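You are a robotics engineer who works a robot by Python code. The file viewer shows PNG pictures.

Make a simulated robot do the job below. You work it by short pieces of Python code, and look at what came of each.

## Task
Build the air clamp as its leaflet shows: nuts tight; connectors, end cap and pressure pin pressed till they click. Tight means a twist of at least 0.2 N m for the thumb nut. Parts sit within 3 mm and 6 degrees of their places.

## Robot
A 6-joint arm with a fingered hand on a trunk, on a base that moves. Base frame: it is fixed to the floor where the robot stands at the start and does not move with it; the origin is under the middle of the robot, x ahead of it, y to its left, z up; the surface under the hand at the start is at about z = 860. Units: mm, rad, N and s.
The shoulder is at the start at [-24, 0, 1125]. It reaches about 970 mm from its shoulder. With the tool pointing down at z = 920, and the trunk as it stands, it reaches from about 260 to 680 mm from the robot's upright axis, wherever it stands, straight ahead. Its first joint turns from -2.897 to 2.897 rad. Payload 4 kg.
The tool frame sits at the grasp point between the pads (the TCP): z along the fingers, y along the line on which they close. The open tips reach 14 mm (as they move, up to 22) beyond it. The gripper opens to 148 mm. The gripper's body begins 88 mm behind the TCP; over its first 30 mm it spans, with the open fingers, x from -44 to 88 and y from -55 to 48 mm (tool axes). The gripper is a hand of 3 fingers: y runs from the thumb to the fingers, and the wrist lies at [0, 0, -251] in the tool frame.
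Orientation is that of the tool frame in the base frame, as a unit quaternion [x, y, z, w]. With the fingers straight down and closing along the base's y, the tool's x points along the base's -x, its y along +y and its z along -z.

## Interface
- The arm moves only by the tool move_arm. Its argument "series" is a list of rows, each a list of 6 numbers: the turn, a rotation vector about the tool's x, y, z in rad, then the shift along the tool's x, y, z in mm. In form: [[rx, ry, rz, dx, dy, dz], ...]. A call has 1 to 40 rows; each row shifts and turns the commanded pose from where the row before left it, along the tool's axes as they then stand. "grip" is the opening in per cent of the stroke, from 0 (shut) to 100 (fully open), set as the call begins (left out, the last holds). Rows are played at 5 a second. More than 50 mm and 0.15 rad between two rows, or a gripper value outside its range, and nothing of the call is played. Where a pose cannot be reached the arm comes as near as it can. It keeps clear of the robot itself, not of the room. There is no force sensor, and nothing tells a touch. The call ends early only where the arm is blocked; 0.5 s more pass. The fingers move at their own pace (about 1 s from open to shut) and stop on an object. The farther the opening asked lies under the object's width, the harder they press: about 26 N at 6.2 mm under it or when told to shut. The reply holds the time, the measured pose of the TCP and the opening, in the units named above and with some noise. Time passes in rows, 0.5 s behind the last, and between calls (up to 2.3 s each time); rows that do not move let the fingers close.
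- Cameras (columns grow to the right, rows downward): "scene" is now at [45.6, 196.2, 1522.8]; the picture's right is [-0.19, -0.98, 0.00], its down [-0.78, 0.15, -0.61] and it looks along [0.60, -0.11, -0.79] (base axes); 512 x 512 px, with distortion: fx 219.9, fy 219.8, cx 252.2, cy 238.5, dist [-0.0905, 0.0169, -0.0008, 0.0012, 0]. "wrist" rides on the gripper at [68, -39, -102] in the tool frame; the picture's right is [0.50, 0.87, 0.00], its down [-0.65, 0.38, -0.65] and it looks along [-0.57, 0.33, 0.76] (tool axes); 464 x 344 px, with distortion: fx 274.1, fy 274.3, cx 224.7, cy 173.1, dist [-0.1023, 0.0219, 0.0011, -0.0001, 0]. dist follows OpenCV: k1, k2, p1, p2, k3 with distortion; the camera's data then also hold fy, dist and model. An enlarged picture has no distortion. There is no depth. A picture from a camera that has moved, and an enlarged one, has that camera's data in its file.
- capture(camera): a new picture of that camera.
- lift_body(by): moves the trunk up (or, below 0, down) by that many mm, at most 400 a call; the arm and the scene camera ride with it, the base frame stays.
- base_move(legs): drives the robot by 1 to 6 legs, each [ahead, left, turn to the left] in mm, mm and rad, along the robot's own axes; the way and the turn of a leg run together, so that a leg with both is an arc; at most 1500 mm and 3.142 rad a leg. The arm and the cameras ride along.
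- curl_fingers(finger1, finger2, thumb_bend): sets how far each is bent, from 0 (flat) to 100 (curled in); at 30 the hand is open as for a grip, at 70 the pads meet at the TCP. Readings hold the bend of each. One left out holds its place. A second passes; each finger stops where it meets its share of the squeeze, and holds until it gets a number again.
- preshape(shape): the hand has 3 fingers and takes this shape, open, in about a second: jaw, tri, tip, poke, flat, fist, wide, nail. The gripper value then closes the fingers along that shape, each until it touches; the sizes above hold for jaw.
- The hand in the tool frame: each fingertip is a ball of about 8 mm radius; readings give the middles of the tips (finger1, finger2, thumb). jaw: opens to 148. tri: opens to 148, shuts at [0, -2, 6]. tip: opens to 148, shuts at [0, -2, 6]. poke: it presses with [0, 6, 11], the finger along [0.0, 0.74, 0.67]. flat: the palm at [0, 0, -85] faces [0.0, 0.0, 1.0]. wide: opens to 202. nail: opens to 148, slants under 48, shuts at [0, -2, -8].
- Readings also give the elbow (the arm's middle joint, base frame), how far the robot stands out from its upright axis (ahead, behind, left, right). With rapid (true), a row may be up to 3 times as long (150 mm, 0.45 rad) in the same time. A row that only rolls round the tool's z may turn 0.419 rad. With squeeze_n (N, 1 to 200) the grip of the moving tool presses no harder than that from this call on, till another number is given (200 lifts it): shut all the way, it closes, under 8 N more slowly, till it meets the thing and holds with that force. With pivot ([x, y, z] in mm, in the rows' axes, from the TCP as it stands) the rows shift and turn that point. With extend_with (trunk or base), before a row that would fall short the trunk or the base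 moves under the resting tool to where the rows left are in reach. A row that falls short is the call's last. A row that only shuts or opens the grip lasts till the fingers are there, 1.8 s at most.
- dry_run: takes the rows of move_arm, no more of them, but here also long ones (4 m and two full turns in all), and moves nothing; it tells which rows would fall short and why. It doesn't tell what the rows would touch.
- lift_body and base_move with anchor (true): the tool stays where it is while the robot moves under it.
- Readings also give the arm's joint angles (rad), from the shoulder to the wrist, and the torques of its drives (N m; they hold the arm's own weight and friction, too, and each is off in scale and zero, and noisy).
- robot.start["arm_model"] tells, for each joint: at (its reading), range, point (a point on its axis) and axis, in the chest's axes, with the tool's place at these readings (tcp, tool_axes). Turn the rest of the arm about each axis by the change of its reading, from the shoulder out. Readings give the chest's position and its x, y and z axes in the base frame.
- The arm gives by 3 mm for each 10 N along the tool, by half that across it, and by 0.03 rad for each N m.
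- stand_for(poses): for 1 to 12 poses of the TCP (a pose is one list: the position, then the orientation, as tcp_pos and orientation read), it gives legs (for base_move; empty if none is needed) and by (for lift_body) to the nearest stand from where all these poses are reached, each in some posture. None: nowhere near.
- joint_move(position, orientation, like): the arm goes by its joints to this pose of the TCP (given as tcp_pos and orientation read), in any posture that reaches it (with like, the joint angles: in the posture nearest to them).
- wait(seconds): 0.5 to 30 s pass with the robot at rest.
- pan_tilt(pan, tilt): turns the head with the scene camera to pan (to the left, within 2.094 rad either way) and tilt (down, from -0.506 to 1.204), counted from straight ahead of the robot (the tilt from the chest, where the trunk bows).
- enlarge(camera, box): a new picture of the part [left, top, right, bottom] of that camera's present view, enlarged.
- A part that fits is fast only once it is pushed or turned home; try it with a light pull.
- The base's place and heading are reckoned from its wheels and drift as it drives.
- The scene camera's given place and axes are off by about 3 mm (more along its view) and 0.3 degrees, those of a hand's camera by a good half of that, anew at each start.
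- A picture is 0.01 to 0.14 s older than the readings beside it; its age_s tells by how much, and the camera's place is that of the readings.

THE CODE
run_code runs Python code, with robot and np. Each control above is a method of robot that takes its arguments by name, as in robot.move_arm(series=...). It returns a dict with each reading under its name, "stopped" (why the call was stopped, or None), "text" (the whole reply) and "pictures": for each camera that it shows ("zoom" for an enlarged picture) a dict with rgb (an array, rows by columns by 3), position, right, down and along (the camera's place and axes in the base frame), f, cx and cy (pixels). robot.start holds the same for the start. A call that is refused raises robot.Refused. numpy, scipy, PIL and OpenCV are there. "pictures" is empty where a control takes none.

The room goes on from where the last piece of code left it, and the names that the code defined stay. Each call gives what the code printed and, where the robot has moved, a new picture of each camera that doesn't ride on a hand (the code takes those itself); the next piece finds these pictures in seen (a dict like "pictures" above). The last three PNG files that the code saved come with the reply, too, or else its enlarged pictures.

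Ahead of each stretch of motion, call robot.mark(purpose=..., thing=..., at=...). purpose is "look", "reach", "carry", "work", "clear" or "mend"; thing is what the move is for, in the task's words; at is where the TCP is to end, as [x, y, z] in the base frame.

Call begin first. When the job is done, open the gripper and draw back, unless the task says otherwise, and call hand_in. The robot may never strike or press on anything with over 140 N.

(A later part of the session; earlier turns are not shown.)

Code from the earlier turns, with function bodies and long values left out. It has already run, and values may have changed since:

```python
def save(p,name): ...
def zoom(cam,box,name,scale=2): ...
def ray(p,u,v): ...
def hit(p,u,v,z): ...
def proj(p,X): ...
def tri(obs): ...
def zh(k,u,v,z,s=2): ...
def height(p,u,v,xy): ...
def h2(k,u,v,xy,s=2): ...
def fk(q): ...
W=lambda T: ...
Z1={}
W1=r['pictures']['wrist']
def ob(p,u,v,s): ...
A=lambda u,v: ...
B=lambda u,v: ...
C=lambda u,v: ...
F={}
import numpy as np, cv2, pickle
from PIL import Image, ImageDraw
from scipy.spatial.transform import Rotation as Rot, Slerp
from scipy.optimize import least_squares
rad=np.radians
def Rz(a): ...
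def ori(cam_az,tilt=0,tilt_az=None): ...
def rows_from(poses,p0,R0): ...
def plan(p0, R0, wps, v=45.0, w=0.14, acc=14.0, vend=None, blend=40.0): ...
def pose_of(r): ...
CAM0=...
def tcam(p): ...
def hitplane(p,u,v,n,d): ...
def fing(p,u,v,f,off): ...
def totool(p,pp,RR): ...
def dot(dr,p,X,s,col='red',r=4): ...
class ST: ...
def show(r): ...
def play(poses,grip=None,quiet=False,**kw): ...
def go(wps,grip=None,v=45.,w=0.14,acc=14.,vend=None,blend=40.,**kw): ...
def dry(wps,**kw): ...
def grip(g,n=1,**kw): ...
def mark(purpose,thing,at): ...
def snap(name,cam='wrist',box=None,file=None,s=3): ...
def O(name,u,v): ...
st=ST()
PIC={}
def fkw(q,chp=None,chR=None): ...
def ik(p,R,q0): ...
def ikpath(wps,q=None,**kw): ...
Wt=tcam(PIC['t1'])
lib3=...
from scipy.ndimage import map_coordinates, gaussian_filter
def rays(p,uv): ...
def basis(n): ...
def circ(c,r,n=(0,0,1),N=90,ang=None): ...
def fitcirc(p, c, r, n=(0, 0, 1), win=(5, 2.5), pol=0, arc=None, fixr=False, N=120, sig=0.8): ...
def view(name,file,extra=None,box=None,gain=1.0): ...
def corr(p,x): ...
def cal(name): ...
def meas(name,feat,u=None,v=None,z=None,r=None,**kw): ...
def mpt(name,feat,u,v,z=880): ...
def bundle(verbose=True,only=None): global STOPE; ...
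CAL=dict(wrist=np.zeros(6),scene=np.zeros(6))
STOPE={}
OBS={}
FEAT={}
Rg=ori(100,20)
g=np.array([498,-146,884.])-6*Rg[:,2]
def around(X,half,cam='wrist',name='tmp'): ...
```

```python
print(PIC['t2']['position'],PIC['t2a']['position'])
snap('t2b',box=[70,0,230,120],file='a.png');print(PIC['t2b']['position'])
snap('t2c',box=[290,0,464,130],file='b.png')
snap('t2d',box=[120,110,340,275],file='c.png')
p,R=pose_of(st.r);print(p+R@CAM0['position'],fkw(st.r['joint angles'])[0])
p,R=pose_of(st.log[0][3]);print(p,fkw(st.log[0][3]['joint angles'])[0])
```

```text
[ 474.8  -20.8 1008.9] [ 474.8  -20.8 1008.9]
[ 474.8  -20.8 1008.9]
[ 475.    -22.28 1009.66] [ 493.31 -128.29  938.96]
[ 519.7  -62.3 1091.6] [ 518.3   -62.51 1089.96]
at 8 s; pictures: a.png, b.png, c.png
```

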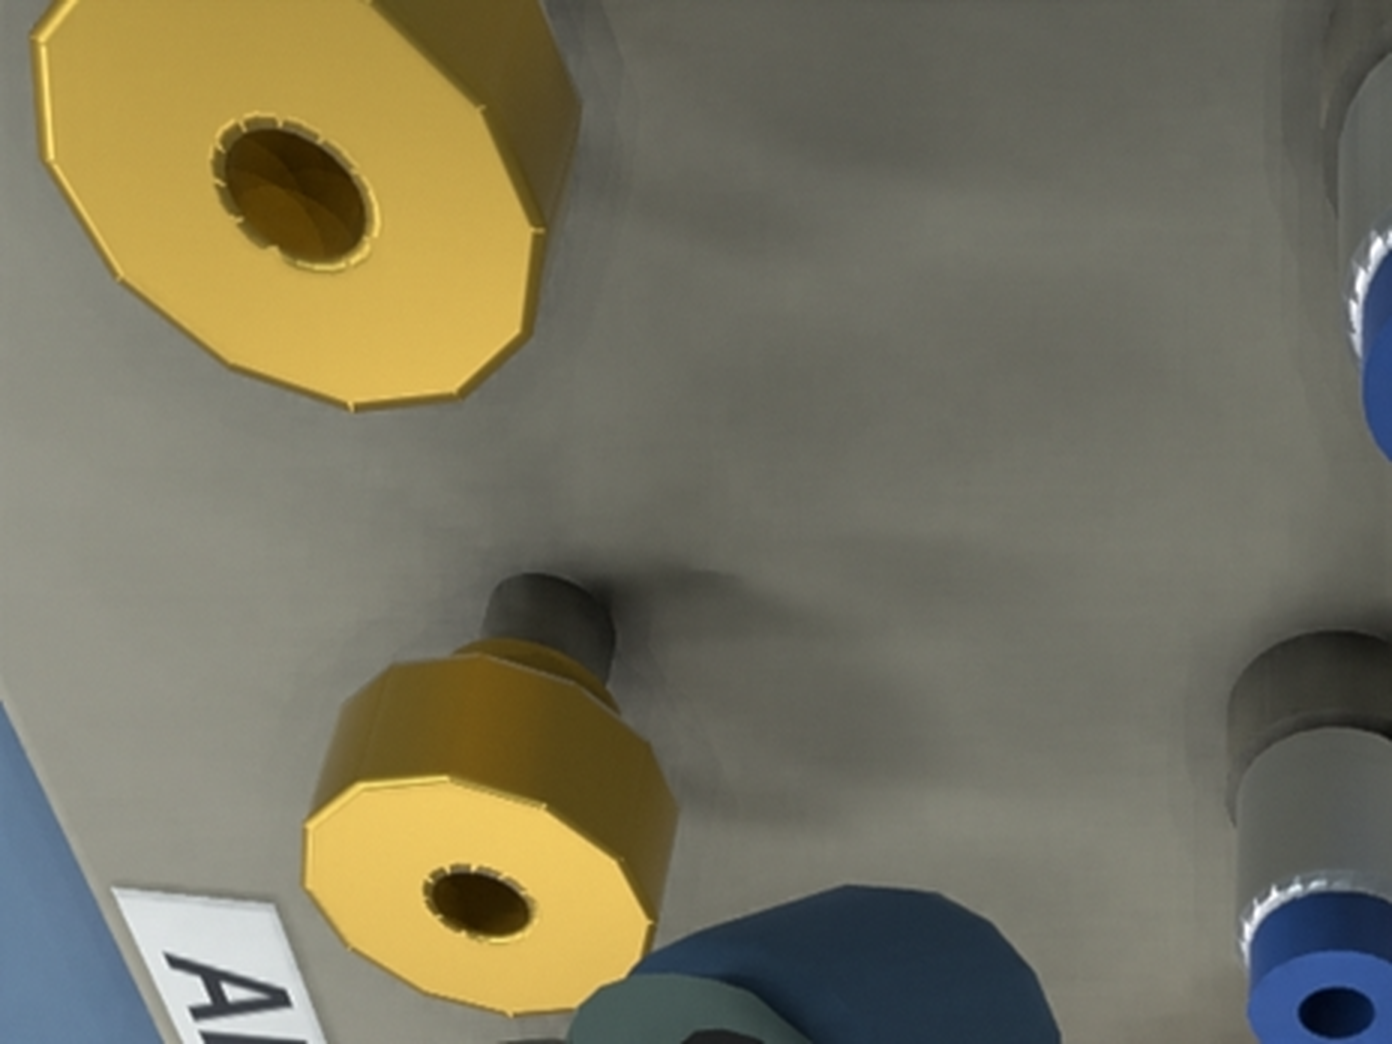

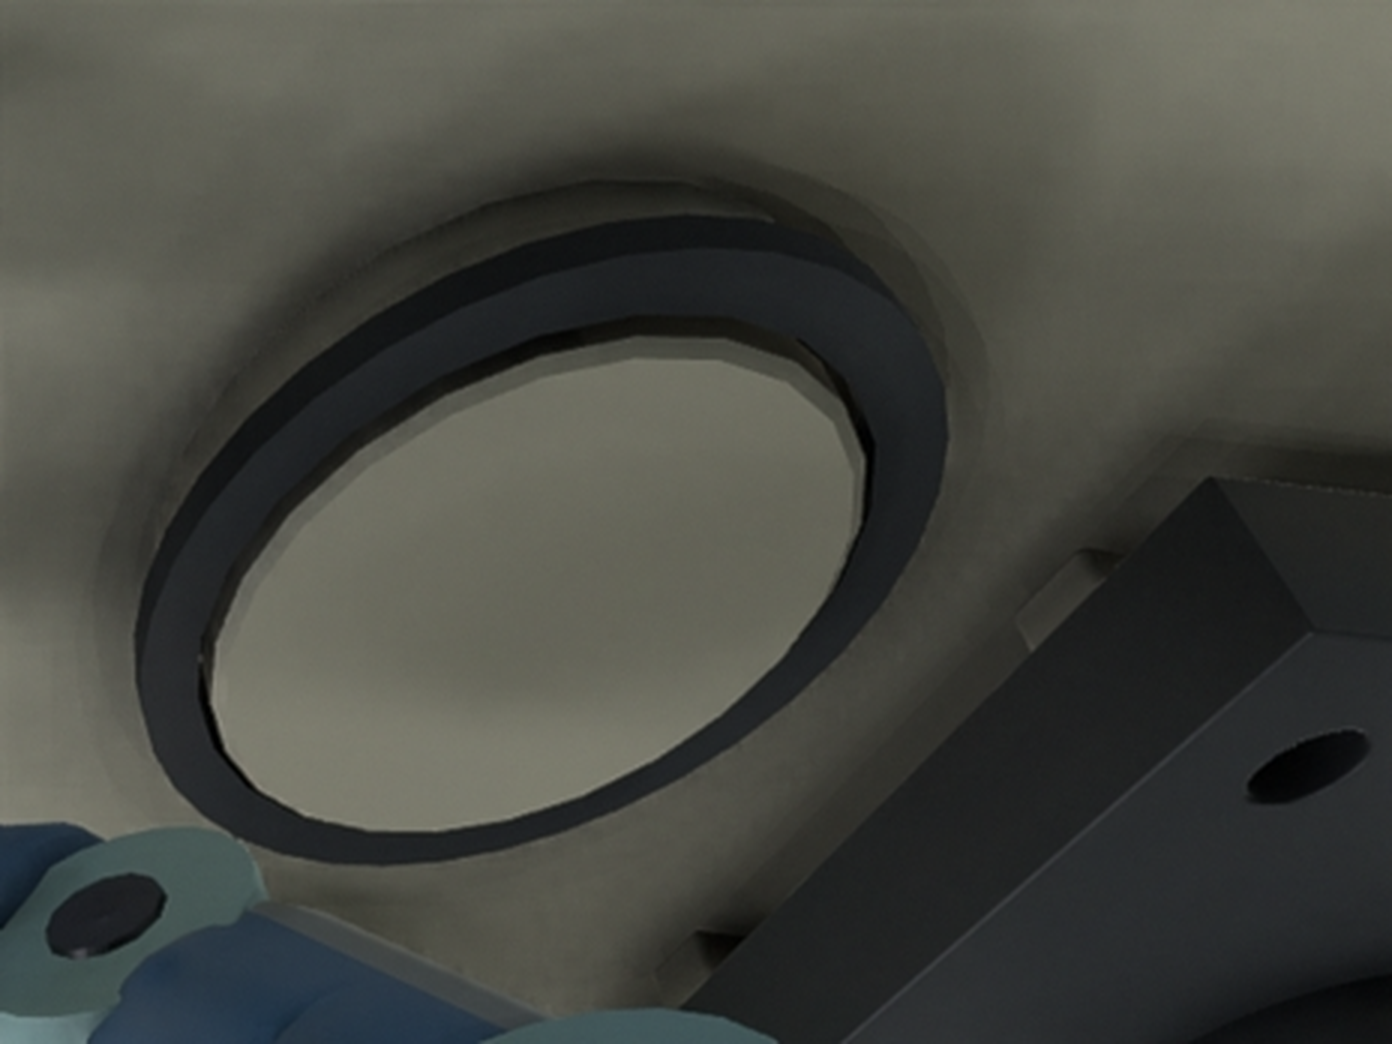

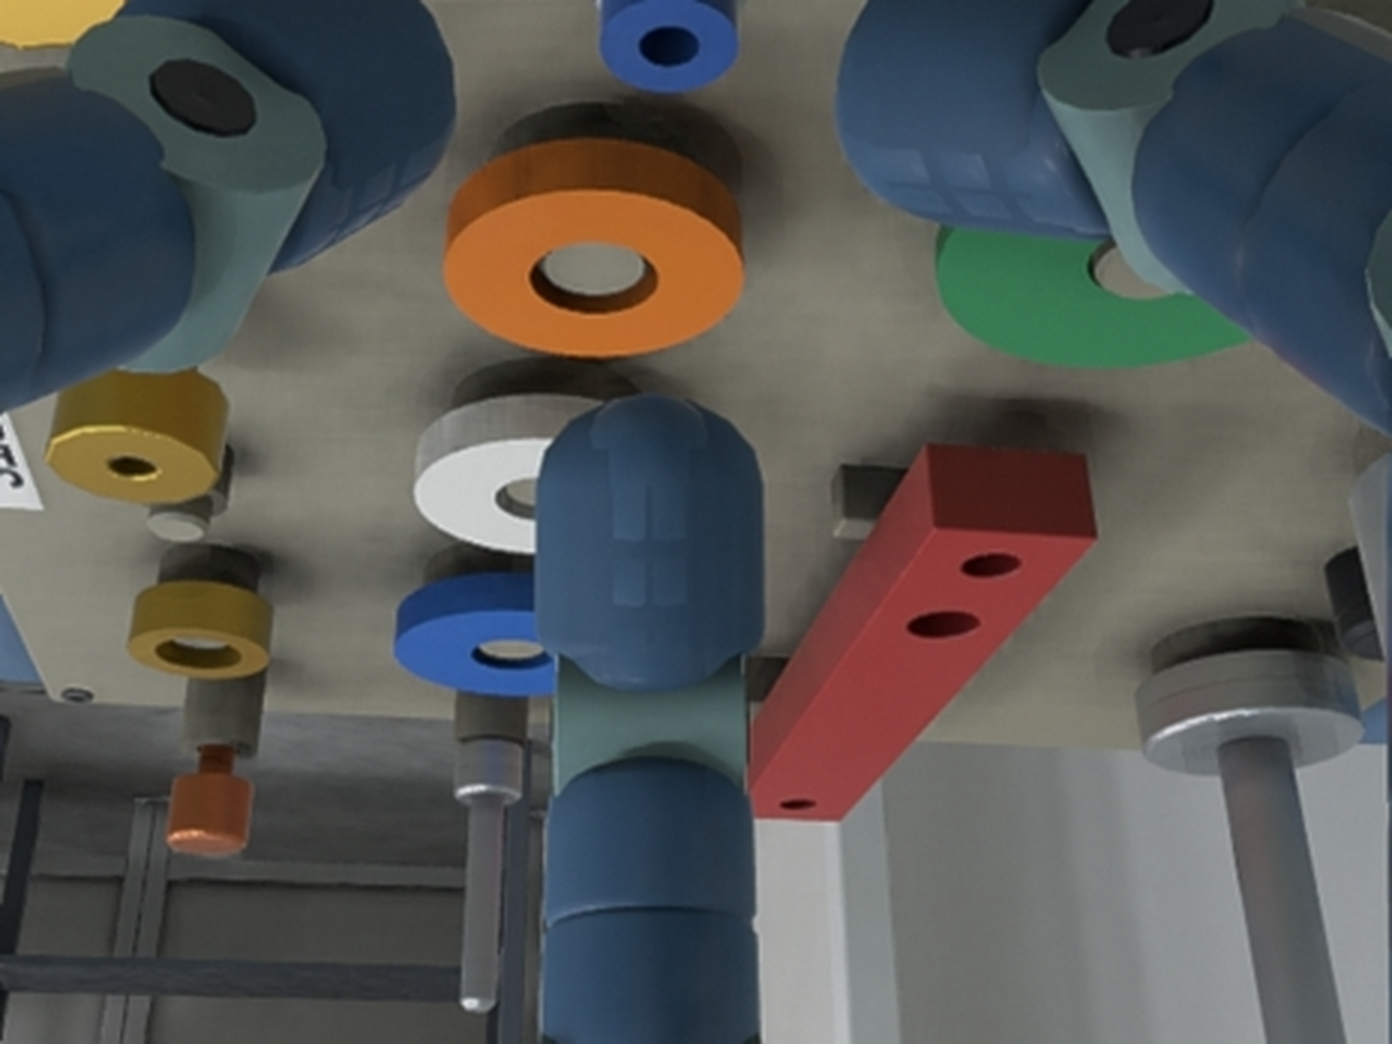

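```python
MC=np.array([CAM0['right'],CAM0['down'],CAM0['along']]).T
U,_,Vt=np.linalg.svd(MC);MC=U@Vt
def tcp_of(p):
    M=np.array([p['right'],p['down'],p['along']]).T;U,_,Vt=np.linalg.svd(M);R=U@Vt@MC.T
    return p['position']-R@CAM0['position'],R
for n in ('zwfix','t1','t2'):
    p,R=tcp_of(PIC[n]);pc,Rc=PIC[n].get('cmd',(np.array([517.2,260.6,1195.5]),ori(210+np.degrees(0.339))))
    print(n,p,p-pc,np.degrees(Rot.from_matrix(R@Rc.T).as_rotvec()))
meas('t2a','conn2',705,748,pol=1)
meas('t2','conn1',732,119,pol=1,win=(2,1.5))
meas('t2b','nut2',479,903,pol=1,win=(3,2))
meas('t2b','nut1',296,194,896,3.4,pol=1,win=(3,2))
meas('t2d','nut4',132,466,pol=1,win=(2,1.5))
meas('t2d','orange_h',594,276,pol=1,win=(2,1.5),arc=(330,210))
meas('t2c','hFL',1308,766,pol=1,win=(3,2))
meas('t2d','levA',991,565,890,4.3,pol=1,win=(2,1.5));meas('s2tray','levA',419,564,890,4.3,pol=1,win=(2,1.5))
meas('t2d','levB',943,624,890,6.3,pol=1,win=(2,1.5));meas('s2tray','levB',511,557,890,6,pol=1,win=(2,1.5))
meas('t2d','levC',797,804,890,4.3,pol=1,win=(2,1.5));meas('s2tray','levC',907,526,890,4.3,pol=1,win=(2,1.5))
meas('ztray','nut1',489,1211,pol=1,win=(2,1.5))
bundle()
```

```text
zwfix [ 517.7   261.22 1195.56] [0.5  0.62 0.06] [ 0.05 -0.01  0.02]
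t1 [ 519.5   -62.12 1091.92] [ 1.5  -2.12  1.92] [-0.    0.03  0.21]
t2 [ 494.2  -127.39  939.63] [-0.17 -1.94 -1.7 ] [ 0.15 -0.18  0.16]
t2a conn2 [ 497.87 -143.73  897.9 ] r 2.94 res 0.11 n 120
t2 conn1 [496.41 -91.71 897.8 ] r 2.78 res 0.00 n 120
t2b nut2 [ 434.98 -145.18  895.93] r 3.34 res 0.32 n 102
t2b nut1 [433.81 -93.38 896.  ] r 3.45 res 0.21 n 88
t2d nut4 [ 437.48 -248.98  896.01] r 3.12 res 0.16 n 120
t2d orange_h [ 499.26 -206.81  883.71] r 8.55 res 0.06 n 89
t2c hFL [ 629.27 -101.16  896.53] r 3.70 res 0.30 n 120
t2d levA [ 578.6  -274.62  890.  ] r 4.94 res 0.19 n 120
s2tray levA [ 579.05 -272.39  890.  ] r 4.95 res 0.06 n 120
t2d levB [ 579.32 -302.57  890.  ] r 6.56 res 0.21 n 120
s2tray levB [ 579.77 -299.62  890.  ] r 6.54 res 0.09 n 120
t2d levC [ 582.11 -424.63  890.  ] r 4.32 res 0.12 n 120
s2tray levC [ 582.68 -418.7   890.  ] r 4.39 res 0.07 n 120
ztray nut1 [433.49 -95.1  896.  ] r 3.16 res 0.06 n 120
wrist [ 0.56 -1.26  0.64  2.28  0.62  2.44] sd [1.   1.39 1.29 1.86 2.42 2.52]
scene [ 0.3  -3.67 -1.94  5.29 -1.19 -5.48] cost 16.2 99
  conn2 [ 499.03 -145.23  896.9     2.94] sd [1.04 1.15 1.83]
  conn1 [497.79 -93.29 896.38   2.86] sd [0.99 1.07 1.92]
  nut2 [ 435.66 -146.71  894.81    3.39] sd [1.03 1.14 1.81]
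  nut3 [ 435.85 -198.85  894.92    3.4 ] sd [1.1  1.31 1.84]
  nut4 [ 438.41 -250.97  894.94    3.28] sd [1.19 1.44 1.84]
  orange_h [ 500.47 -208.24  882.83    8.61] sd [1.14 1.33 1.88]
  green_h [ 575.43 -196.55  879.07    8.83] sd [1.27 1.42 2.08]
  hFL [ 632.34 -102.85  895.06    3.74] sd [1.23 1.12 1.92]
  hFR [ 636.69 -175.03  894.79    3.66] sd [1.69 1.72 2.58]
  hpin [ 669.74 -110.34  893.93    4.43] sd [3.61 2.38 4.73]
  s1 [453.35 330.9  881.33   4.41] sd [1.27 0.98 4.04]
  FL [469.29 437.86 998.86   1.  ] sd [1.47 1.62 3.11]
  FR [460.76 366.25 998.7    1.  ] sd [1.3  1.21 3.11]
  BL [541.   429.39 998.91   1.  ] sd [1.8  1.71 3.26]
  BR [532.39 357.62 999.22   1.  ] sd [1.67 1.31 3.33]
  spig [501.04 398.39 910.7    1.  ] sd [1.68 1.49 4.02]
  plFL [453.89 462.86 868.56   1.  ] sd [1.61 1.87 4.33]
  plBR [537.78 252.4  868.95   1.  ] sd [1.97 0.89 4.87]
  nut1 [434.43 -94.69 894.73   3.46] sd [0.97 1.03 1.83]
  levA [ 576.98 -268.63  892.81    4.85] sd [1.36 1.63 1.95]
  levB [ 577.59 -295.56  892.91    6.43] sd [1.41 1.71 1.97]
  levC [ 580.19 -413.49  893.07    4.28] sd [1.66 2.14 2.05]
at 8 s; pictures: none, as the robot has not moved
```

```python
def near_z(name,u,v,c,r):
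    # height at which the pixel's ray meets the upright cylinder (near side)
    o,d=ray(cal(name),*O(name,u,v)[1:]);a=d[:2]@d[:2];m=o[:2]-np.array(c[:2]);b=m@d[:2];D=b*b-a*(m@m-r*r)
    return float((o+d*(-b-np.sqrt(max(D,0)))/a)[2])
c2=FEAT['conn2']
print(fitcirc(cal('t2a'),c2[:3],6.75,arc=(0,180)))
print([round(near_z('t2a',705,v,c2,r),1) for v,r in [(630,6.75),(515,6.75),(475,8),(202,8),(165,9),(15,9)]])
# finger chain fit
def chain(rt,zt=6.):
    w=np.interp(rt,[8,28,82],[50,47,-11]);a=rad(w);dip=np.array([rt+20*np.sin(a),zt-20*np.cos(a)]);m=np.array([36,-92.])
    d=np.linalg.norm(dip-m);l1,l2=56,33.5;x=(l1*l1-l2*l2+d*d)/(2*d);h=np.sqrt(max(l1*l1-x*x,0));e=(dip-m)/d
    return [m,m+e*x+h*np.array([e[1],-e[0]]),dip,np.array([rt,zt])]
for rt in (82,38,28,26,16,8):print(rt,chain(rt))
Wt=corr(tcam(PIC['t2']),CAL['wrist'])
print([fing(Wt,(u+.5)/3-.5,(v+.5)/3-.5,f,9) for f,u,v in [('th',452,373),('f1',914,336),('th',203,434),('f1',1106,440)]])
Wt=corr(tcam(W1),CAL['wrist'])
print([fing(Wt,(u+.5)/2-.5,(v+.5)/2-.5,f,9) for f,u,v in [('th',65,150),('f1',820,149),('th',35,280),('f1',858,280)]])
```

```text
(array([ 499.04, -145.29,  896.9 ]), np.float64(6.773425864943777), 0.10803215850260807, 60)
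[896.8, 890.9, 890.0, 874.8, 873.8, 864.8]
82 [array([ 36., -92.]), array([ 66.48, -45.02]), array([ 78.18, -13.63]), array([82.,  6.])]
38 [array([ 36., -92.]), array([ 60.79, -41.78]), array([ 49.83, -10.13]), array([38.,  6.])]
28 [array([ 36., -92.]), array([ 54.25, -39.06]), array([42.63, -7.64]), array([28.,  6.])]
26 [array([ 36., -92.]), array([ 53.11, -38.68]), array([40.7 , -7.56]), array([26.,  6.])]
16 [array([ 36., -92.]), array([ 46.36, -36.97]), array([31.05, -7.17]), array([16.,  6.])]
8 [array([ 36., -92.]), array([ 39.63, -36.12]), array([23.32, -6.86]), array([8., 6.])]
[array([ 36.83, -11.17]), array([41.58, -5.8 ]), array([ 56.22, -38.2 ]), array([ 53.74, -37.51])]
[array([ 79.33, -13.35]), array([ 78.69, -12.21]), array([ 67.2 , -43.71]), array([ 67.39, -43.9 ])]
at 8 s; pictures: none, as the robot has not moved
```

```python
def hand_spheres(rts,zt=6.):
    S=[]
    for az,rt in zip((30,150,-90),rts):
        e=np.array([np.cos(rad(az)),np.sin(rad(az)),0]);J=[r_*e+[0,0,z_] for r_,z_ in chain(rt,zt)]
        for i,(ra,rb) in enumerate([(10.5,10.5),(10,9.5),(9,8)]):
            for t in np.linspace(0,1,14):S.append([*(J[i]*(1-t)+J[i+1]*t),ra+(rb-ra)*t,0])
    for z in np.arange(-94,-140,-6):
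        for a in rad(np.arange(0,360,7.5)):
            rr=min(48,44/np.cos((a+np.pi/6)%(np.pi/3)-np.pi/6))
            S.append([(rr-6)*np.cos(a),(rr-6)*np.sin(a),z,6,1])
    for rr in (0,10,20,30):
        for a in rad(np.arange(0,360,20)):S.append([rr*np.cos(a),rr*np.sin(a),-91,6,1])
    e=np.array([np.cos(rad(-30)),np.sin(rad(-30)),0])
    for t in np.linspace(0,1,10):S.append([*(e*(45+40*t)+[0,0,-108-4*t]),8,2])
    S.append([*(e*86+[0,0,-111]),19,2])
    return np.array(S)
def fixframe():
    global FC,FU,FV
    FC=np.mean([FEAT[k][:3] for k in('FL','FR','BL','BR')],0);u=(FEAT['FR']-FEAT['FL']+FEAT['BR']-FEAT['BL'])[:3];v=(FEAT['BL']-FEAT['FL']+FEAT['BR']-FEAT['FR'])[:3]
    u=np.array([u[0]+v[1],u[1]-v[0],0]);FU=u/np.linalg.norm(u);FV=np.array([-FU[1],FU[0],0]);return np.degrees(np.arctan2(FV[1],FV[0]))
print(fixframe(),FC)
def fx(u,v,z): return np.r_[(FC+u*FU+v*FV)[:2],z]
def uv(X): return np.array([(X[:3]-FC)@FU,(X[:3]-FC)@FV,X[2]])
def sdbox(P,lo,hi):
    d=np.maximum(np.array(lo)-P,P-np.array(hi));return np.linalg.norm(np.maximum(d,0),axis=1)+np.minimum(d.max(1),0)
def sdcyl(P,u,v,r,z0,z1):
    d=np.c_[np.hypot(P[:,0]-u,P[:,1]-v)-r,np.maximum(z0-P[:,2],P[:,2]-z1)];return np.linalg.norm(np.maximum(d,0),axis=1)+np.minimum(d.max(1),0)
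EXTRA={}
def clear(p,R,rts,zt=6.):
    S=hand_spheres(rts if np.ndim(rts) else [rts]*3,zt);X=p+S[:,:3]@R.T;P=np.c_[(X-FC)@FU,(X-FC)@FV,X[:,2]];zr=FC[2]
    D={'post':sdbox(P,[94,-21,860],[102,21,zr+33]),'anvil':sdbox(P,[109,-11,860],[131,11,zr]),'block':sdbox(P,[-48,-48,860],[48,48,zr-110])}
    for k,(a,b) in dict(FL=(-36,-36),FR=(36,-36),BL=(-36,36),BR=(36,36)).items():D[k]=sdcyl(P,a,b,3,860,zr)
    for k,f in EXTRA.items():D[k]=f(P)
    o={k:(round(float((d-S[:,3]).min()),1),'fpc'[int(S[(d-S[:,3]).argmin(),4])]) for k,d in D.items()}
    return sorted(o.items(),key=lambda kv:kv[1][0])[:3]
s1=FEAT['s1'][:3];print(uv(s1))
for t in (14,16,18,20):
    for az in (150,160,173,185,195):
        R=ori(az,t);print(t,az,clear(s1+[0,0,10]-6*R[:,2],R,16),clear(s1+[0,0,10]-6*R[:,2],R,22)[0])
```

```text
-6.808999497147098 [500.86 397.78 998.92]
[ 72.04 -39.24 881.33]
14 150 [('FR', (-4.8, 'p')), ('block', (-3.3, 'f')), ('post', (-2.2, 'f'))] ('block', (-6.8, 'f'))
14 160 [('FR', (-7.6, 'p')), ('block', (-2.8, 'f')), ('post', (3.6, 'f'))] ('FR', (-7.6, 'p'))
14 173 [('FR', (-4.9, 'p')), ('block', (-0.8, 'f')), ('post', (4.8, 'p'))] ('FR', (-4.9, 'p'))
14 185 [('FR', (1.1, 'p')), ('post', (2.2, 'p')), ('block', (2.8, 'f'))] ('FR', (1.1, 'p'))
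14 195 [('post', (-0.9, 'p')), ('FR', (5.1, 'p')), ('block', (6.1, 'f'))] ('post', (-0.9, 'p'))
16 150 [('FR', (-5.9, 'p')), ('block', (-3.7, 'f')), ('post', (-1.4, 'f'))] ('block', (-7.1, 'f'))
16 160 [('FR', (-6.6, 'p')), ('block', (-3.2, 'f')), ('post', (4.0, 'f'))] ('block', (-6.9, 'f'))
16 173 [('FR', (-2.0, 'p')), ('block', (-1.0, 'f')), ('post', (7.8, 'p'))] ('block', (-3.5, 'f'))
16 185 [('block', (2.7, 'f')), ('FR', (4.0, 'p')), ('post', (5.2, 'p'))] ('block', (1.3, 'f'))
16 195 [('post', (2.0, 'p')), ('block', (6.0, 'f')), ('FR', (8.2, 'p'))] ('post', (2.0, 'p'))
18 150 [('FR', (-7.0, 'p')), ('block', (-4.0, 'f')), ('post', (-0.7, 'f'))] ('block', (-7.5, 'f'))
18 160 [('FR', (-5.7, 'p')), ('block', (-3.5, 'f')), ('post', (4.4, 'f'))] ('block', (-7.2, 'f'))
18 173 [('block', (-1.3, 'f')), ('FR', (1.4, 'p')), ('post', (11.1, 'p'))] ('block', (-3.6, 'f'))
18 185 [('block', (2.6, 'f')), ('FR', (7.3, 'p')), ('post', (8.4, 'p'))] ('block', (1.2, 'f'))
18 195 [('post', (5.4, 'p')), ('block', (6.0, 'f')), ('FR', (11.4, 'p'))] ('block', (5.0, 'f'))
20 150 [('FR', (-7.4, 'p')), ('block', (-4.4, 'f')), ('post', (0.1, 'f'))] ('block', (-8.0, 'f'))
20 160 [('block', (-3.9, 'f')), ('FR', (-3.0, 'p')), ('post', (4.9, 'f'))] ('block', (-7.3, 'f'))
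20 173 [('block', (-1.5, 'f')), ('FR', (4.7, 'p')), ('post', (11.4, 'f'))] ('block', (-3.7, 'f'))
20 185 [('block', (2.6, 'f')), ('FR', (10.6, 'p')), ('post', (11.7, 'p'))] ('block', (1.2, 'f'))
20 195 [('block', (5.9, 'f')), ('post', (8.6, 'p')), ('FR', (14.7, 'p'))] ('block', (4.9, 'f'))
at 8 s; pictures: none, as the robot has not moved
```

```python
def sync():
    p=snap('tmp');pp,R=tcp_of(p);print('settled',pp,'err',pp-st.p,np.degrees(Rot.from_matrix(R@st.R.T).as_rotvec()));st.p,st.R=pp,R
def now():
    p=snap('tmp');pp,R=tcp_of(p);print('settled',pp,'err',pp-st.p,np.degrees(Rot.from_matrix(R@st.R.T).as_rotvec()));return pp,R
sync()
def conn_grasp(c,az,dz=-12.6):
    R=ori(az,17);return np.array(c[:3])+[0,0,dz]-0.37*np.array([np.cos(rad(az)),np.sin(rad(az)),0])-6*R[:,2],R
g,Rg=conn_grasp(FEAT['conn2'],100)
mark('reach','connector',g)
go([(g+[0,2,24],Rg),(g,Rg)],v=20,acc=8,vend=5)
now()
snap('t3',file='a.png');snap('t3a',box=around(FEAT['conn2'][:3]-[0,0,12],70),file='b.png');
```

```text
settled [ 494.2  -127.39  939.63] err [-0.17 -1.94 -1.7 ] [ 0.15 -0.18  0.16]
t 9.8 tcp [ 500.3 -141.6  892.1] err [1.51 2.27 2.06] rot err deg [-0.04  0.04 -0.02] w 36.1 stopped None
  tips [[22.5, 12.5, 6.2], [-21.8, 13.1, 6.4], [-0.1, -25.9, 5.8]] q [0.628, 0.375, 0.0, 2.285, -0.67, 0.305, 0.703] tau [1.06, -18.38, -0.53, -3.39, -0.3, 0.16, -0.1]
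settled [ 500.33 -139.86  892.98] err [1.54 4.01 2.95] [ 0.15 -0.   -0.11]
at 10 s; pictures: scene, a.png, b.png
```

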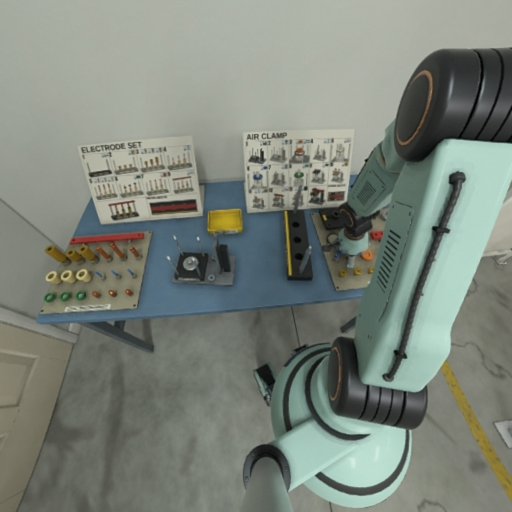

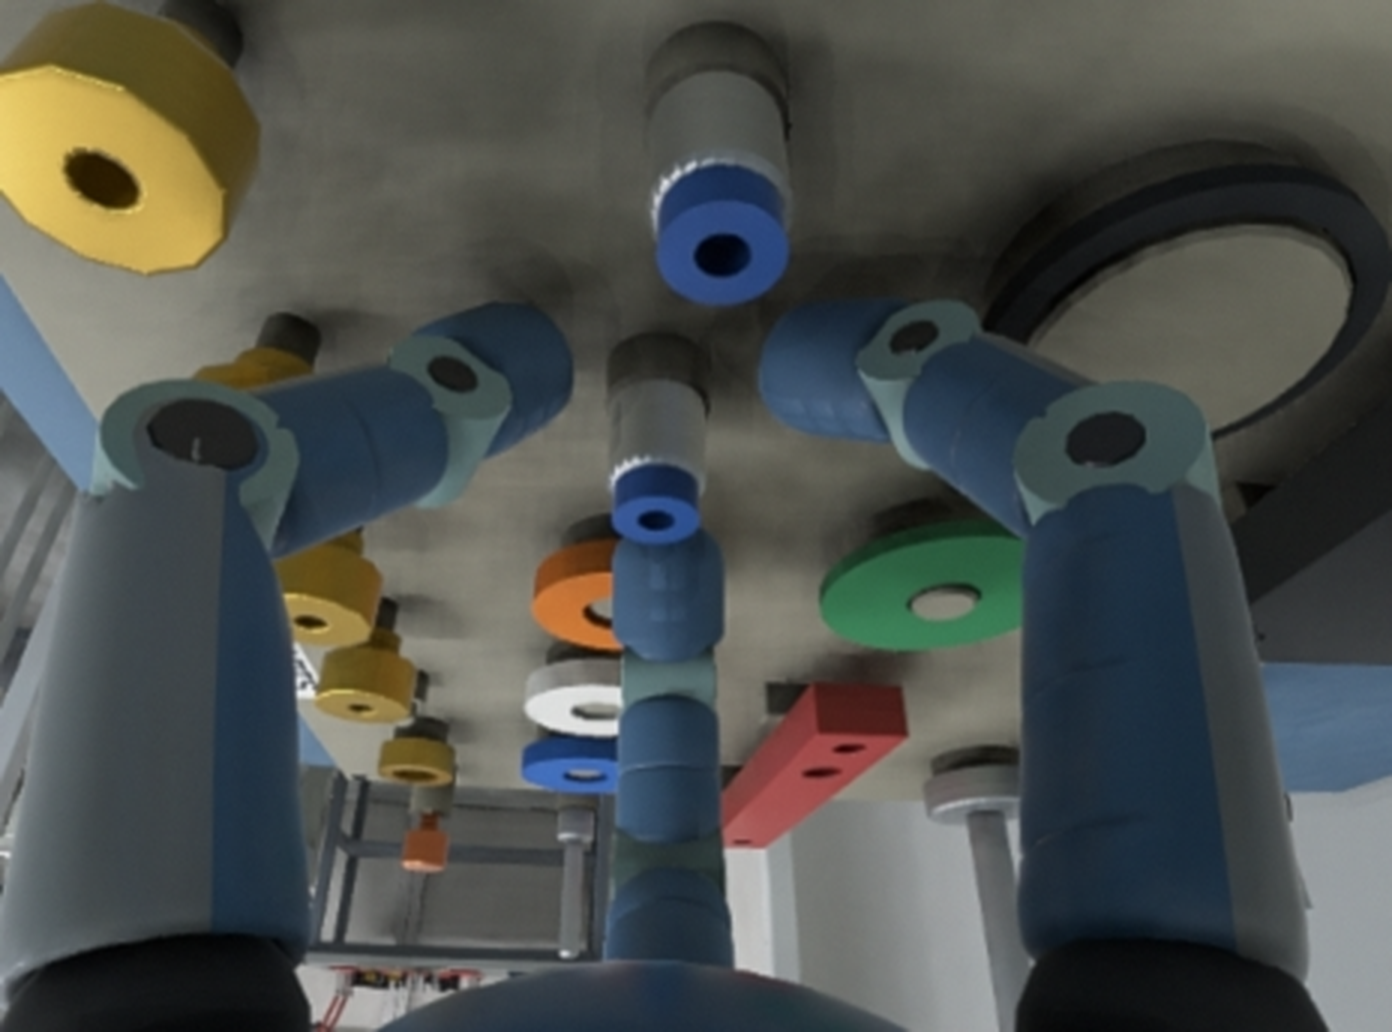

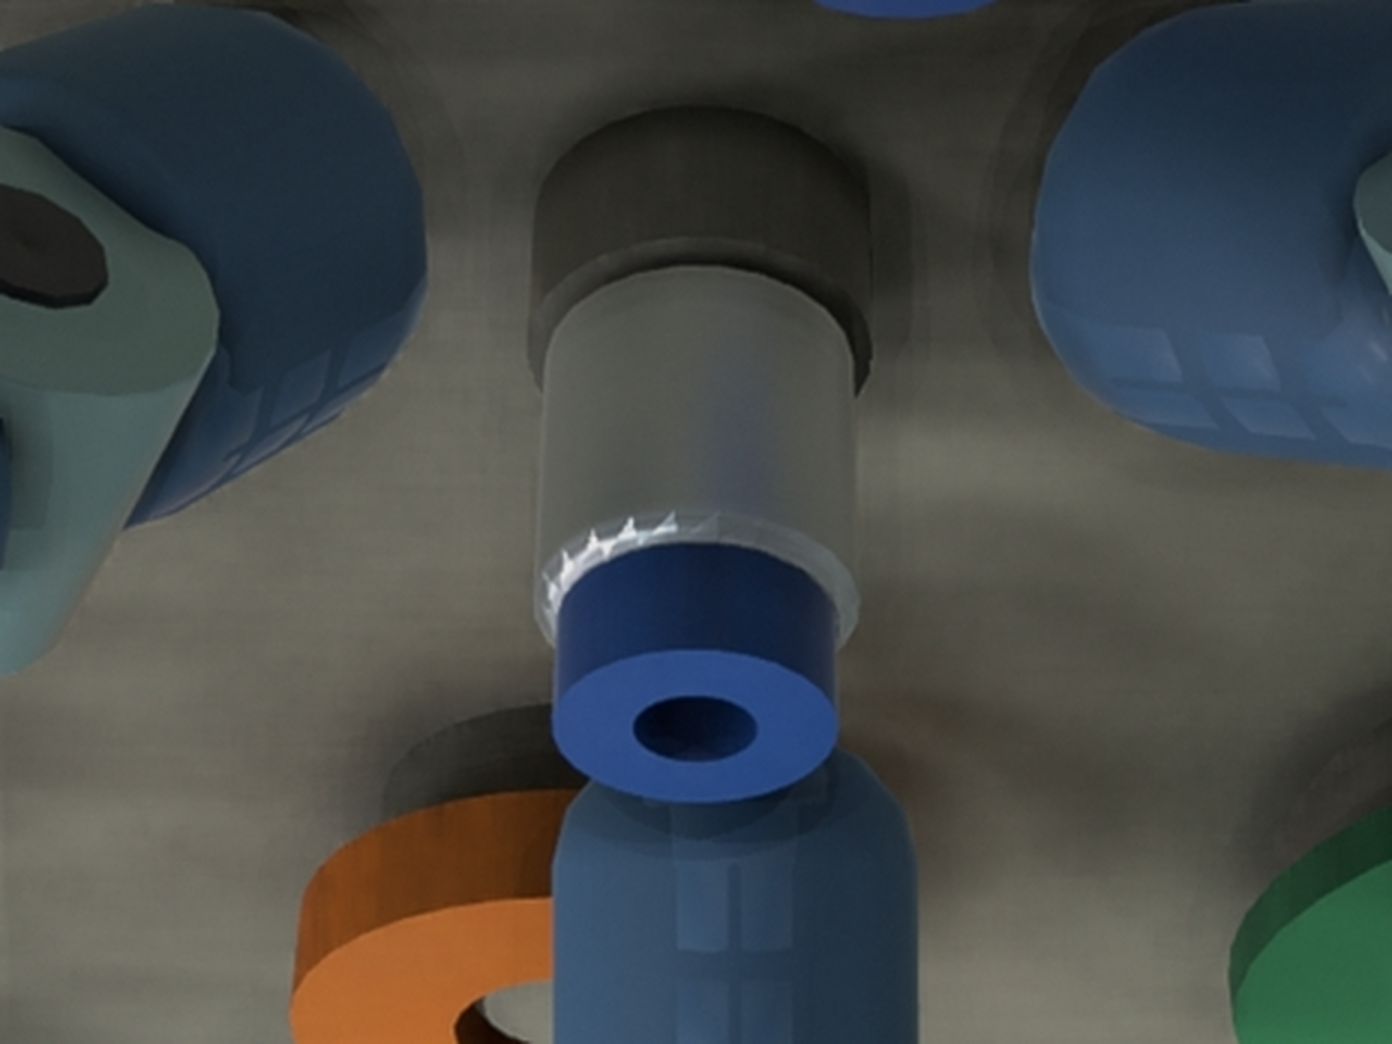

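```python
meas('t3a','conn2',695,728,pol=1)
meas('t3','conn1',723,255,pol=1,win=(2,1.5))
meas('t3','nut1',101,178,pol=1,win=(2,1.5))
snap('t3b',box=[220,160,360,265],file='a.png')
meas('t3b','levA',pol=1,win=(6,3,2))
meas('t3b','green_h',pol=1,win=(6,3,2),arc=(180,360))
del OBS[('t3b','green_h')]
bundle(only=['conn1','conn2','s1'])
for k,v in STOPE.items():print(k,v*[1,1,1,1e3,1e3,1e3])
def truepose(name):
    p=PIC[name];q=corr(p,STOPE.get((p['cam'],p['stop']),np.zeros(6)));return tcp_of(q)
for n in ('t2','t3'):print(n,truepose(n)[0],tcp_of(PIC[n])[0])
print(conn_grasp(FEAT['conn2'],100)[0])
print(st.r['text'])
print(robot.capture(camera='wrist')['text'],robot.capture(camera='wrist')['taken'])
```

```text
t3a conn2 [ 499.01 -145.43  896.9 ] r 2.98 res 0.06 n 120
t3 conn1 [497.83 -92.79 896.38] r 2.93 res 0.01 n 120
t3 nut1 [433.22 -93.87 894.73] r 3.57 res 0.31 n 120
t3b levA [ 577.6  -269.59  892.81] r 4.99 res 0.49 n 120
t3b green_h [ 575.91 -196.4   879.07] r 8.73 res 0.16 n 60
wrist [ 0.72 -0.8   0.18  3.29  1.59  3.11] sd [0.99 1.35 1.27 1.86 2.38 2.55]
scene [ 0.72 -4.83  0.27  5.03 -1.68 -4.55] cost 24.1 111
  conn2 [ 499.05 -143.5   898.55    2.92] sd [1.02 1.11 1.75]
  conn1 [497.77 -91.75 898.42   2.84] sd [0.96 1.03 1.8 ]
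  s1 [452.74 329.83 885.8    4.37] sd [1.27 0.91 3.9 ]
('scene', 0) [-0.01 -0.   -0.02 -0.03 -0.12 -0.46]
('scene', 1) [ 0.02 -0.05  0.02  0.22  0.06  0.28]
('wrist', 0) [-0.03  0.02 -0.03 -0.1  -0.13  0.02]
('wrist', 1) [ 0.1  -0.43 -0.1   1.26 -0.19  0.48]
('wrist', 2) [-0.01  0.35 -0.61 -0.07  0.1   0.26]
('wrist', 3) [-0.03  0.01  0.94 -0.53  0.47 -0.29]
t2 [ 494.14 -127.04  940.24] [ 494.2  -127.39  939.63]
t3 [ 500.51 -140.67  892.55] [ 500.33 -139.86  892.98]
[ 498.81 -142.14  891.69]
time: 9.8
tcp_pos: [500.3, -141.6, 892.1]
orientation: [0.81, 0.567, -0.063, 0.134]
width: 36.1
shape: jaw
bend: [61.0, 60.0, 60.0]
fingertips: [[22.5, 12.5, 6.2], [-21.8, 13.1, 6.4], [-0.1, -25.9, 5.8]]
joint angles: [0.628, 0.375, 0.0, 2.285, -0.67, 0.305, 0.703]
joint torques: [1.06, -18.38, -0.53, -3.39, -0.3, 0.16, -0.1]
elbow: [338.1, 0.7, 1439.1]
joints allow a turn about the tool's z of: [2.269, -3.665]
trunk travel left (down, up): [-275.0, 42.0]
robot x, y, heading: [154.5, 40.3, 0.34]
stands out: [329.0, 278.0, 354.0, 342.0]
chest position: [104.6, 23.1, 1128.9]
chest axes: [[0.934, 0.3318, -0.1322], [-0.3348, 0.9423, 0.0], [0.1246, 0.0442, 0.9912]]
head pan, tilt: [-0.419, 0.948]
taken
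at 10 s; pictures: a.png
```

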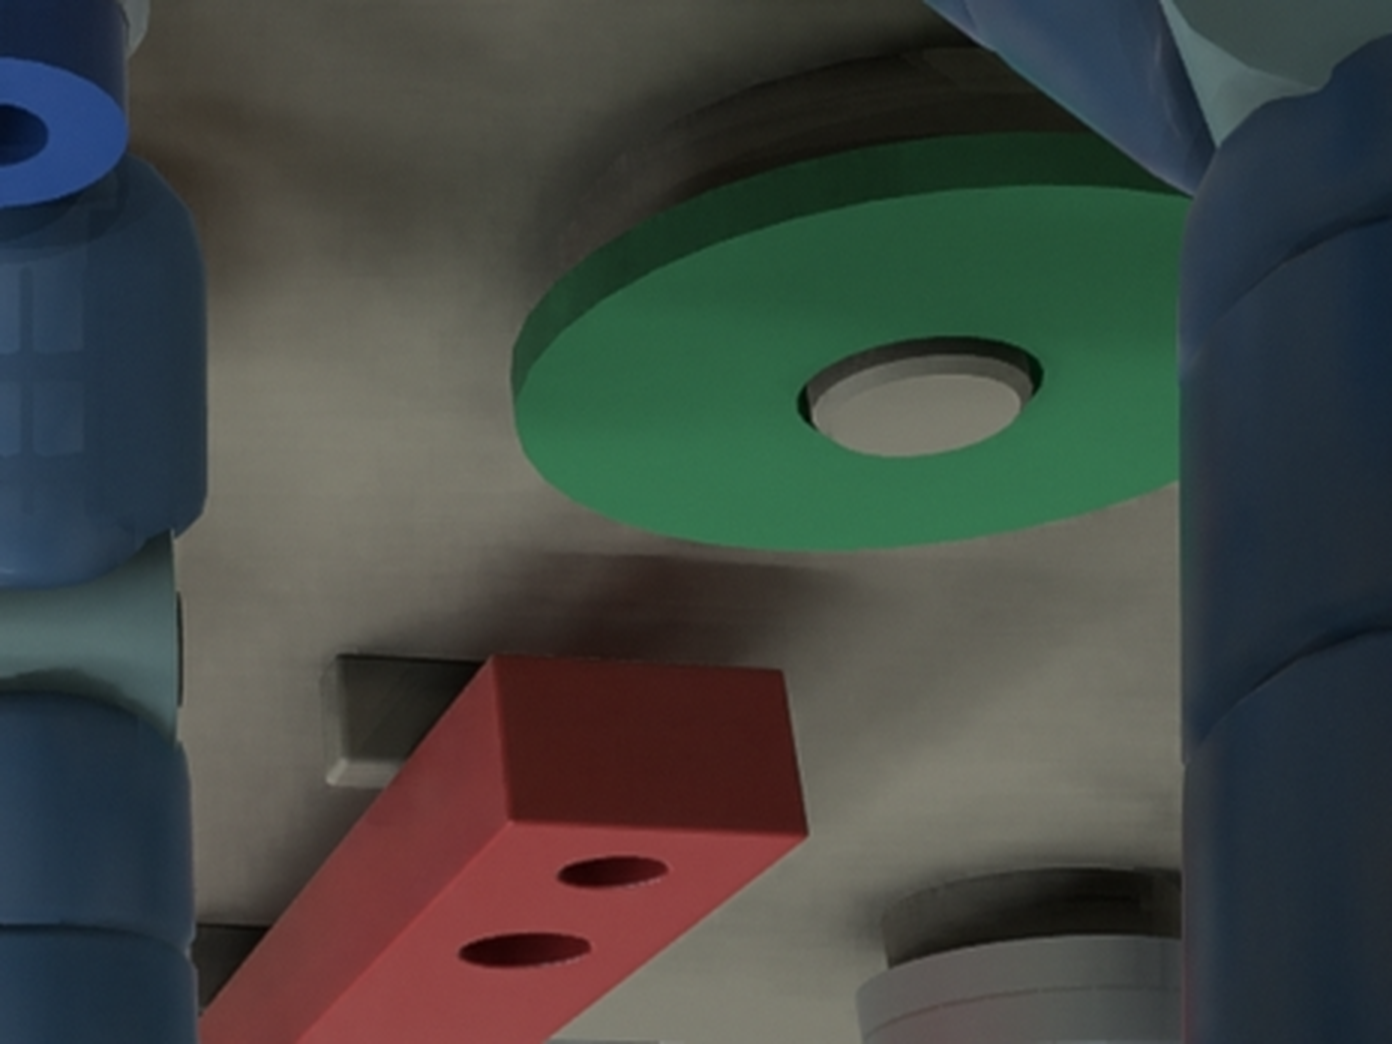

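```python
mark('reach','connector',[498.8,-142.2,891.6])
d=np.array([-1.6,-1.7,-0.8])
play([(st.p+d*0.6,st.R),(st.p+d,st.R)],grip=16)
now()
r=grip(0,1,squeeze_n=12)
now()
snap('t4a',box=around(FEAT['conn2'][:3]-[0,0,12],70),file='b.png');
```

```text
t 10.7 tcp [ 497.  -145.2  890.9] err [-0.19  0.37  1.66] rot err deg [-0.04  0.04 -0.02] w 25.2 stopped None
  tips [[12.9, 7.1, 2.4], [-13.1, 6.8, 2.6], [0.4, -16.1, 4.2]] q [0.639, 0.377, 0.0, 2.29, -0.681, 0.298, 0.707] tau [0.82, -18.76, -0.69, -3.27, -0.23, 0.21, -0.05]
settled [ 497.99 -145.05  890.94] err [0.8  0.51 1.7 ] [ 0.12 -0.02  0.02]
t 11.6 tcp [ 497.1 -144.9  890.8] err [-0.09  0.67  1.56] rot err deg [-0.04  0.04 -0.02] w 21.2 stopped None
  tips [[12.7, 7.3, 4.0], [-11.7, 6.4, 4.2], [0.4, -13.6, 4.5]] q [0.639, 0.377, 0.0, 2.29, -0.681, 0.297, 0.705] tau [0.99, -19.76, -0.55, -3.32, -0.16, 0.39, -0.15]
settled [ 498.08 -144.83  890.91] err [0.89 0.73 1.68] [ 0.14 -0.02  0.01]
at 12 s; pictures: scene, b.png
```

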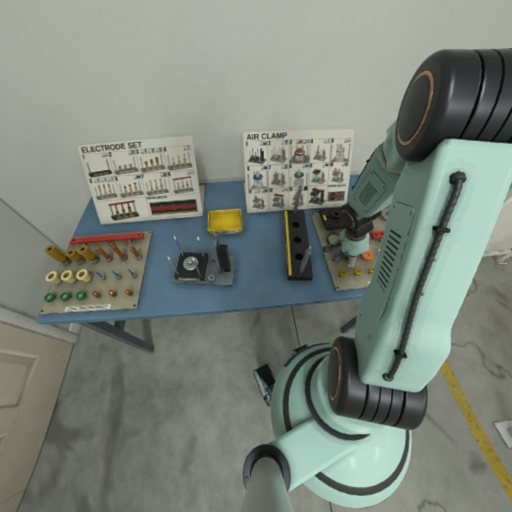

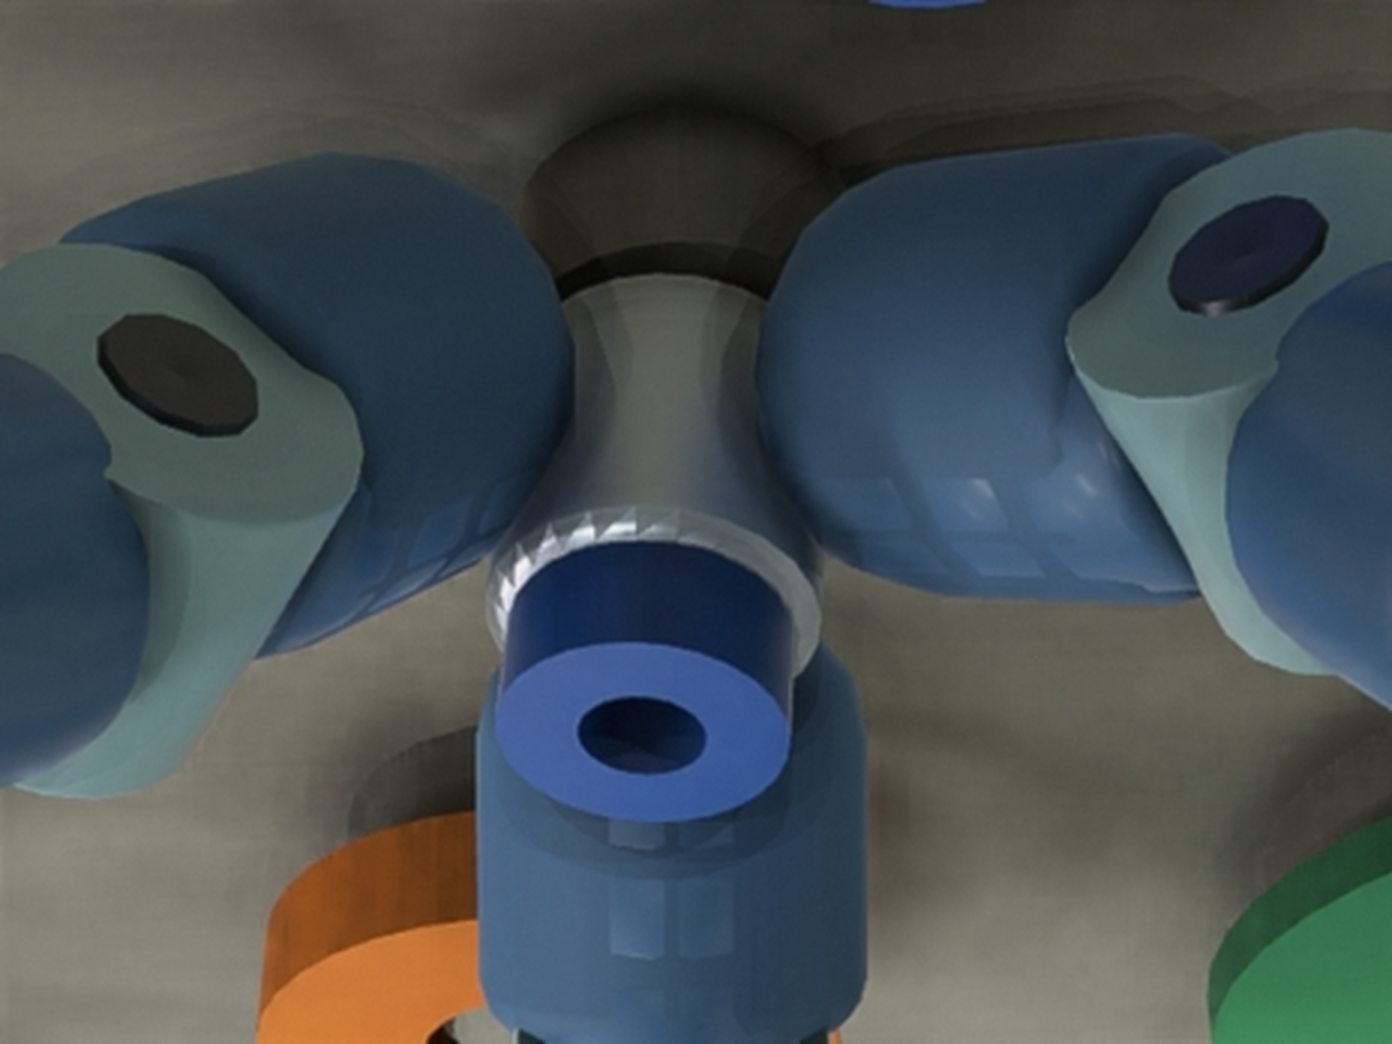

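```python
lib4=r'''
def edges(p,img,c,r,n,w,pol,arc,N=120):
    X=circ(c,r,n,N);q=proj(p,X);t=np.roll(q,-1,0)-np.roll(q,1,0);nn=np.c_[t[:,1],-t[:,0]];nn/=np.linalg.norm(nn,axis=1)[:,None]
    qc=proj(p,c);nn*=np.sign(((q-qc)*nn).sum(1))[:,None]
    ok=(q[:,0]>w+1)&(q[:,1]>w+1)&(q[:,0]<img.shape[1]-w-2)&(q[:,1]<img.shape[0]-w-2)
    if arc is not None:
        an=np.degrees(np.arctan2(*(q-qc).T[::-1]));m=np.zeros(N,bool)
        for a0,a1 in (arc if isinstance(arc,list) else [arc]): m|=((an-a0)%360)<=((a1-a0)%360)
        ok&=m
    if ok.sum()==0:return np.zeros((0,2))
    q,nn=q[ok],nn[ok];s=np.arange(-w-.25,w+.26,.25);S=q[:,None]+s[None,:,None]*nn[:,None]
    V=np.stack([map_coordinates(img[...,k],[S[...,1],S[...,0]],order=3,mode='nearest') for k in range(3)],-1)
    G=V[:,2:]-V[:,:-2];g=np.linalg.norm(G,axis=-1) if pol==0 else pol*G.sum(-1)
    i=g.argmax(1);gm=g.max(1);good=(i>0)&(i<g.shape[1]-1)&(gm>0.25*np.median(gm))
    return (q+s[1:-1][i][:,None]*nn)[good]
def cres(p,E,c,r,n):
    # pixel distance of edge points from the projected circle
    if len(E)==0:return np.zeros(0)
    e1,e2,n=basis(n);D=rays(p,E);o=np.array(p['position'],float);H=o+D*(((c-o)@n)/(D@n))[:,None];a=np.arctan2((H-c)@e2,(H-c)@e1)
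    q=np.atleast_2d(proj(p,circ(c,r,n,ang=a)));t=np.atleast_2d(proj(p,circ(c,r,n,ang=a+1e-3)))-q;t/=np.linalg.norm(t,axis=1)[:,None]
    return (E-q)[:,0]*t[:,1]-(E-q)[:,1]*t[:,0]
def fitaxis(p,C,c,n=(0,0,1),win=(8,4,2,2),fixn=False,fixz=False,free=(),quiet=False):
    # C: list of [height along n, radius, arc, polarity]; free: list of (index, 0 height / 1 radius)
    img=gaussian_filter(p['rgb'].astype(float),(.8,.8,0));c=np.array(c,float);n=np.array(n,float);n/=np.linalg.norm(n);C=[list(k) for k in C]
    for w in win:
        Es=[edges(p,img,c+h*n,r,n,w,pol,arc) for h,r,arc,pol in C];e1,e2,_=basis(n)
        def un(x):
            nn=n if fixn else n+x[3]*e1+x[4]*e2;nn=nn/np.linalg.norm(nn);D=[list(k) for k in C]
            for j,(i,k) in enumerate(free):D[i][k]+=x[5+j]
            return c+x[:3]*[1,1,0 if fixz else 1],nn,D
        def f(x):
            cc,nn,D=un(x);return np.concatenate([cres(p,E,cc+k[0]*nn,k[1],nn) for E,k in zip(Es,D)]+[x*1e-3])
        sol=least_squares(f,np.zeros(5+len(free)),loss='cauchy',f_scale=max(0.4,w/5),x_scale=[1,1,1,.02,.02]+[1]*len(free));c,n,C=un(sol.x)
    for E,k in zip(Es,C):p.setdefault('marks',[]).append((E,proj(p,circ(c+k[0]*n,k[1],n))))
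    if not quiet:print('fit c',c,'tilt deg',np.degrees(n[:2]),'res %.2f'%np.median(abs(sol.fun)),[len(E) for E in Es],[round(C[i][k],2) for i,k in free])
    return c,n
def intool(name,c,n):
    p,R=tcp_of(PIC[name]);k=('wrist',PIC[name]['stop'])
    if k in STOPE:p,R=truepose(name)
    return R.T@(c-p),R.T@n
'''
open('lib4.py','w').write(lib4);exec(lib4)
CONN=[[0,3.0,None,1],[0,6.8,None,0],[-6,6.8,(215,325),1],[-22,8,(235,305),-1]]
PIC['t3a']['marks']=[]
c,n=fitaxis(cal('t3a'),CONN,FEAT['conn2'][:3],free=[(1,1),(2,0),(3,0)]);view('t3a','a.png')
p=cal('t4a');c,n=fitaxis(p,CONN,hit(p,*O('t4a',643,735)[1:],898.5),n=[0,0.07,1]);view('t4a','b.png');print(intool('t4a',c,n))
print(st.r['text'])
```

```text
fit c [ 499.51 -146.39  896.73] tilt deg [-0.01 -0.21] res 0.01 [120, 119, 26, 17] [np.float64(6.96), np.float64(-6.33), np.float64(-22.71)]
fit c [ 496.58 -144.09  898.4 ] tilt deg [-4.31  3.44] res 0.24 [120, 117, 28, 18] []
(array([-1.73, -0.55, -7.46]), array([-0.22,  0.06, -0.97]))
time: 11.6
tcp_pos: [497.1, -144.9, 890.8]
orientation: [0.81, 0.567, -0.063, 0.134]
width: 21.2
shape: jaw
bend: [68.0, 69.0, 65.0]
fingertips: [[12.7, 7.3, 4.0], [-11.7, 6.4, 4.2], [0.4, -13.6, 4.5]]
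joint angles: [0.639, 0.377, 0.0, 2.29, -0.681, 0.297, 0.705]
joint torques: [0.99, -19.76, -0.55, -3.32, -0.16, 0.39, -0.15]
elbow: [338.1, -1.8, 1437.1]
joints allow a turn about the tool's z of: [2.269, -3.665]
trunk travel left (down, up): [-275.0, 42.0]
robot x, y, heading: [154.4, 40.3, 0.34]
stands out: [320.0, 278.0, 354.0, 337.0]
chest position: [104.7, 23.2, 1128.9]
chest axes: [[0.934, 0.3318, -0.1323], [-0.3348, 0.9423, -0.0001], [0.1246, 0.0443, 0.9912]]
head pan, tilt: [-0.419, 0.948]
at 12 s; pictures: a.png, b.png
```

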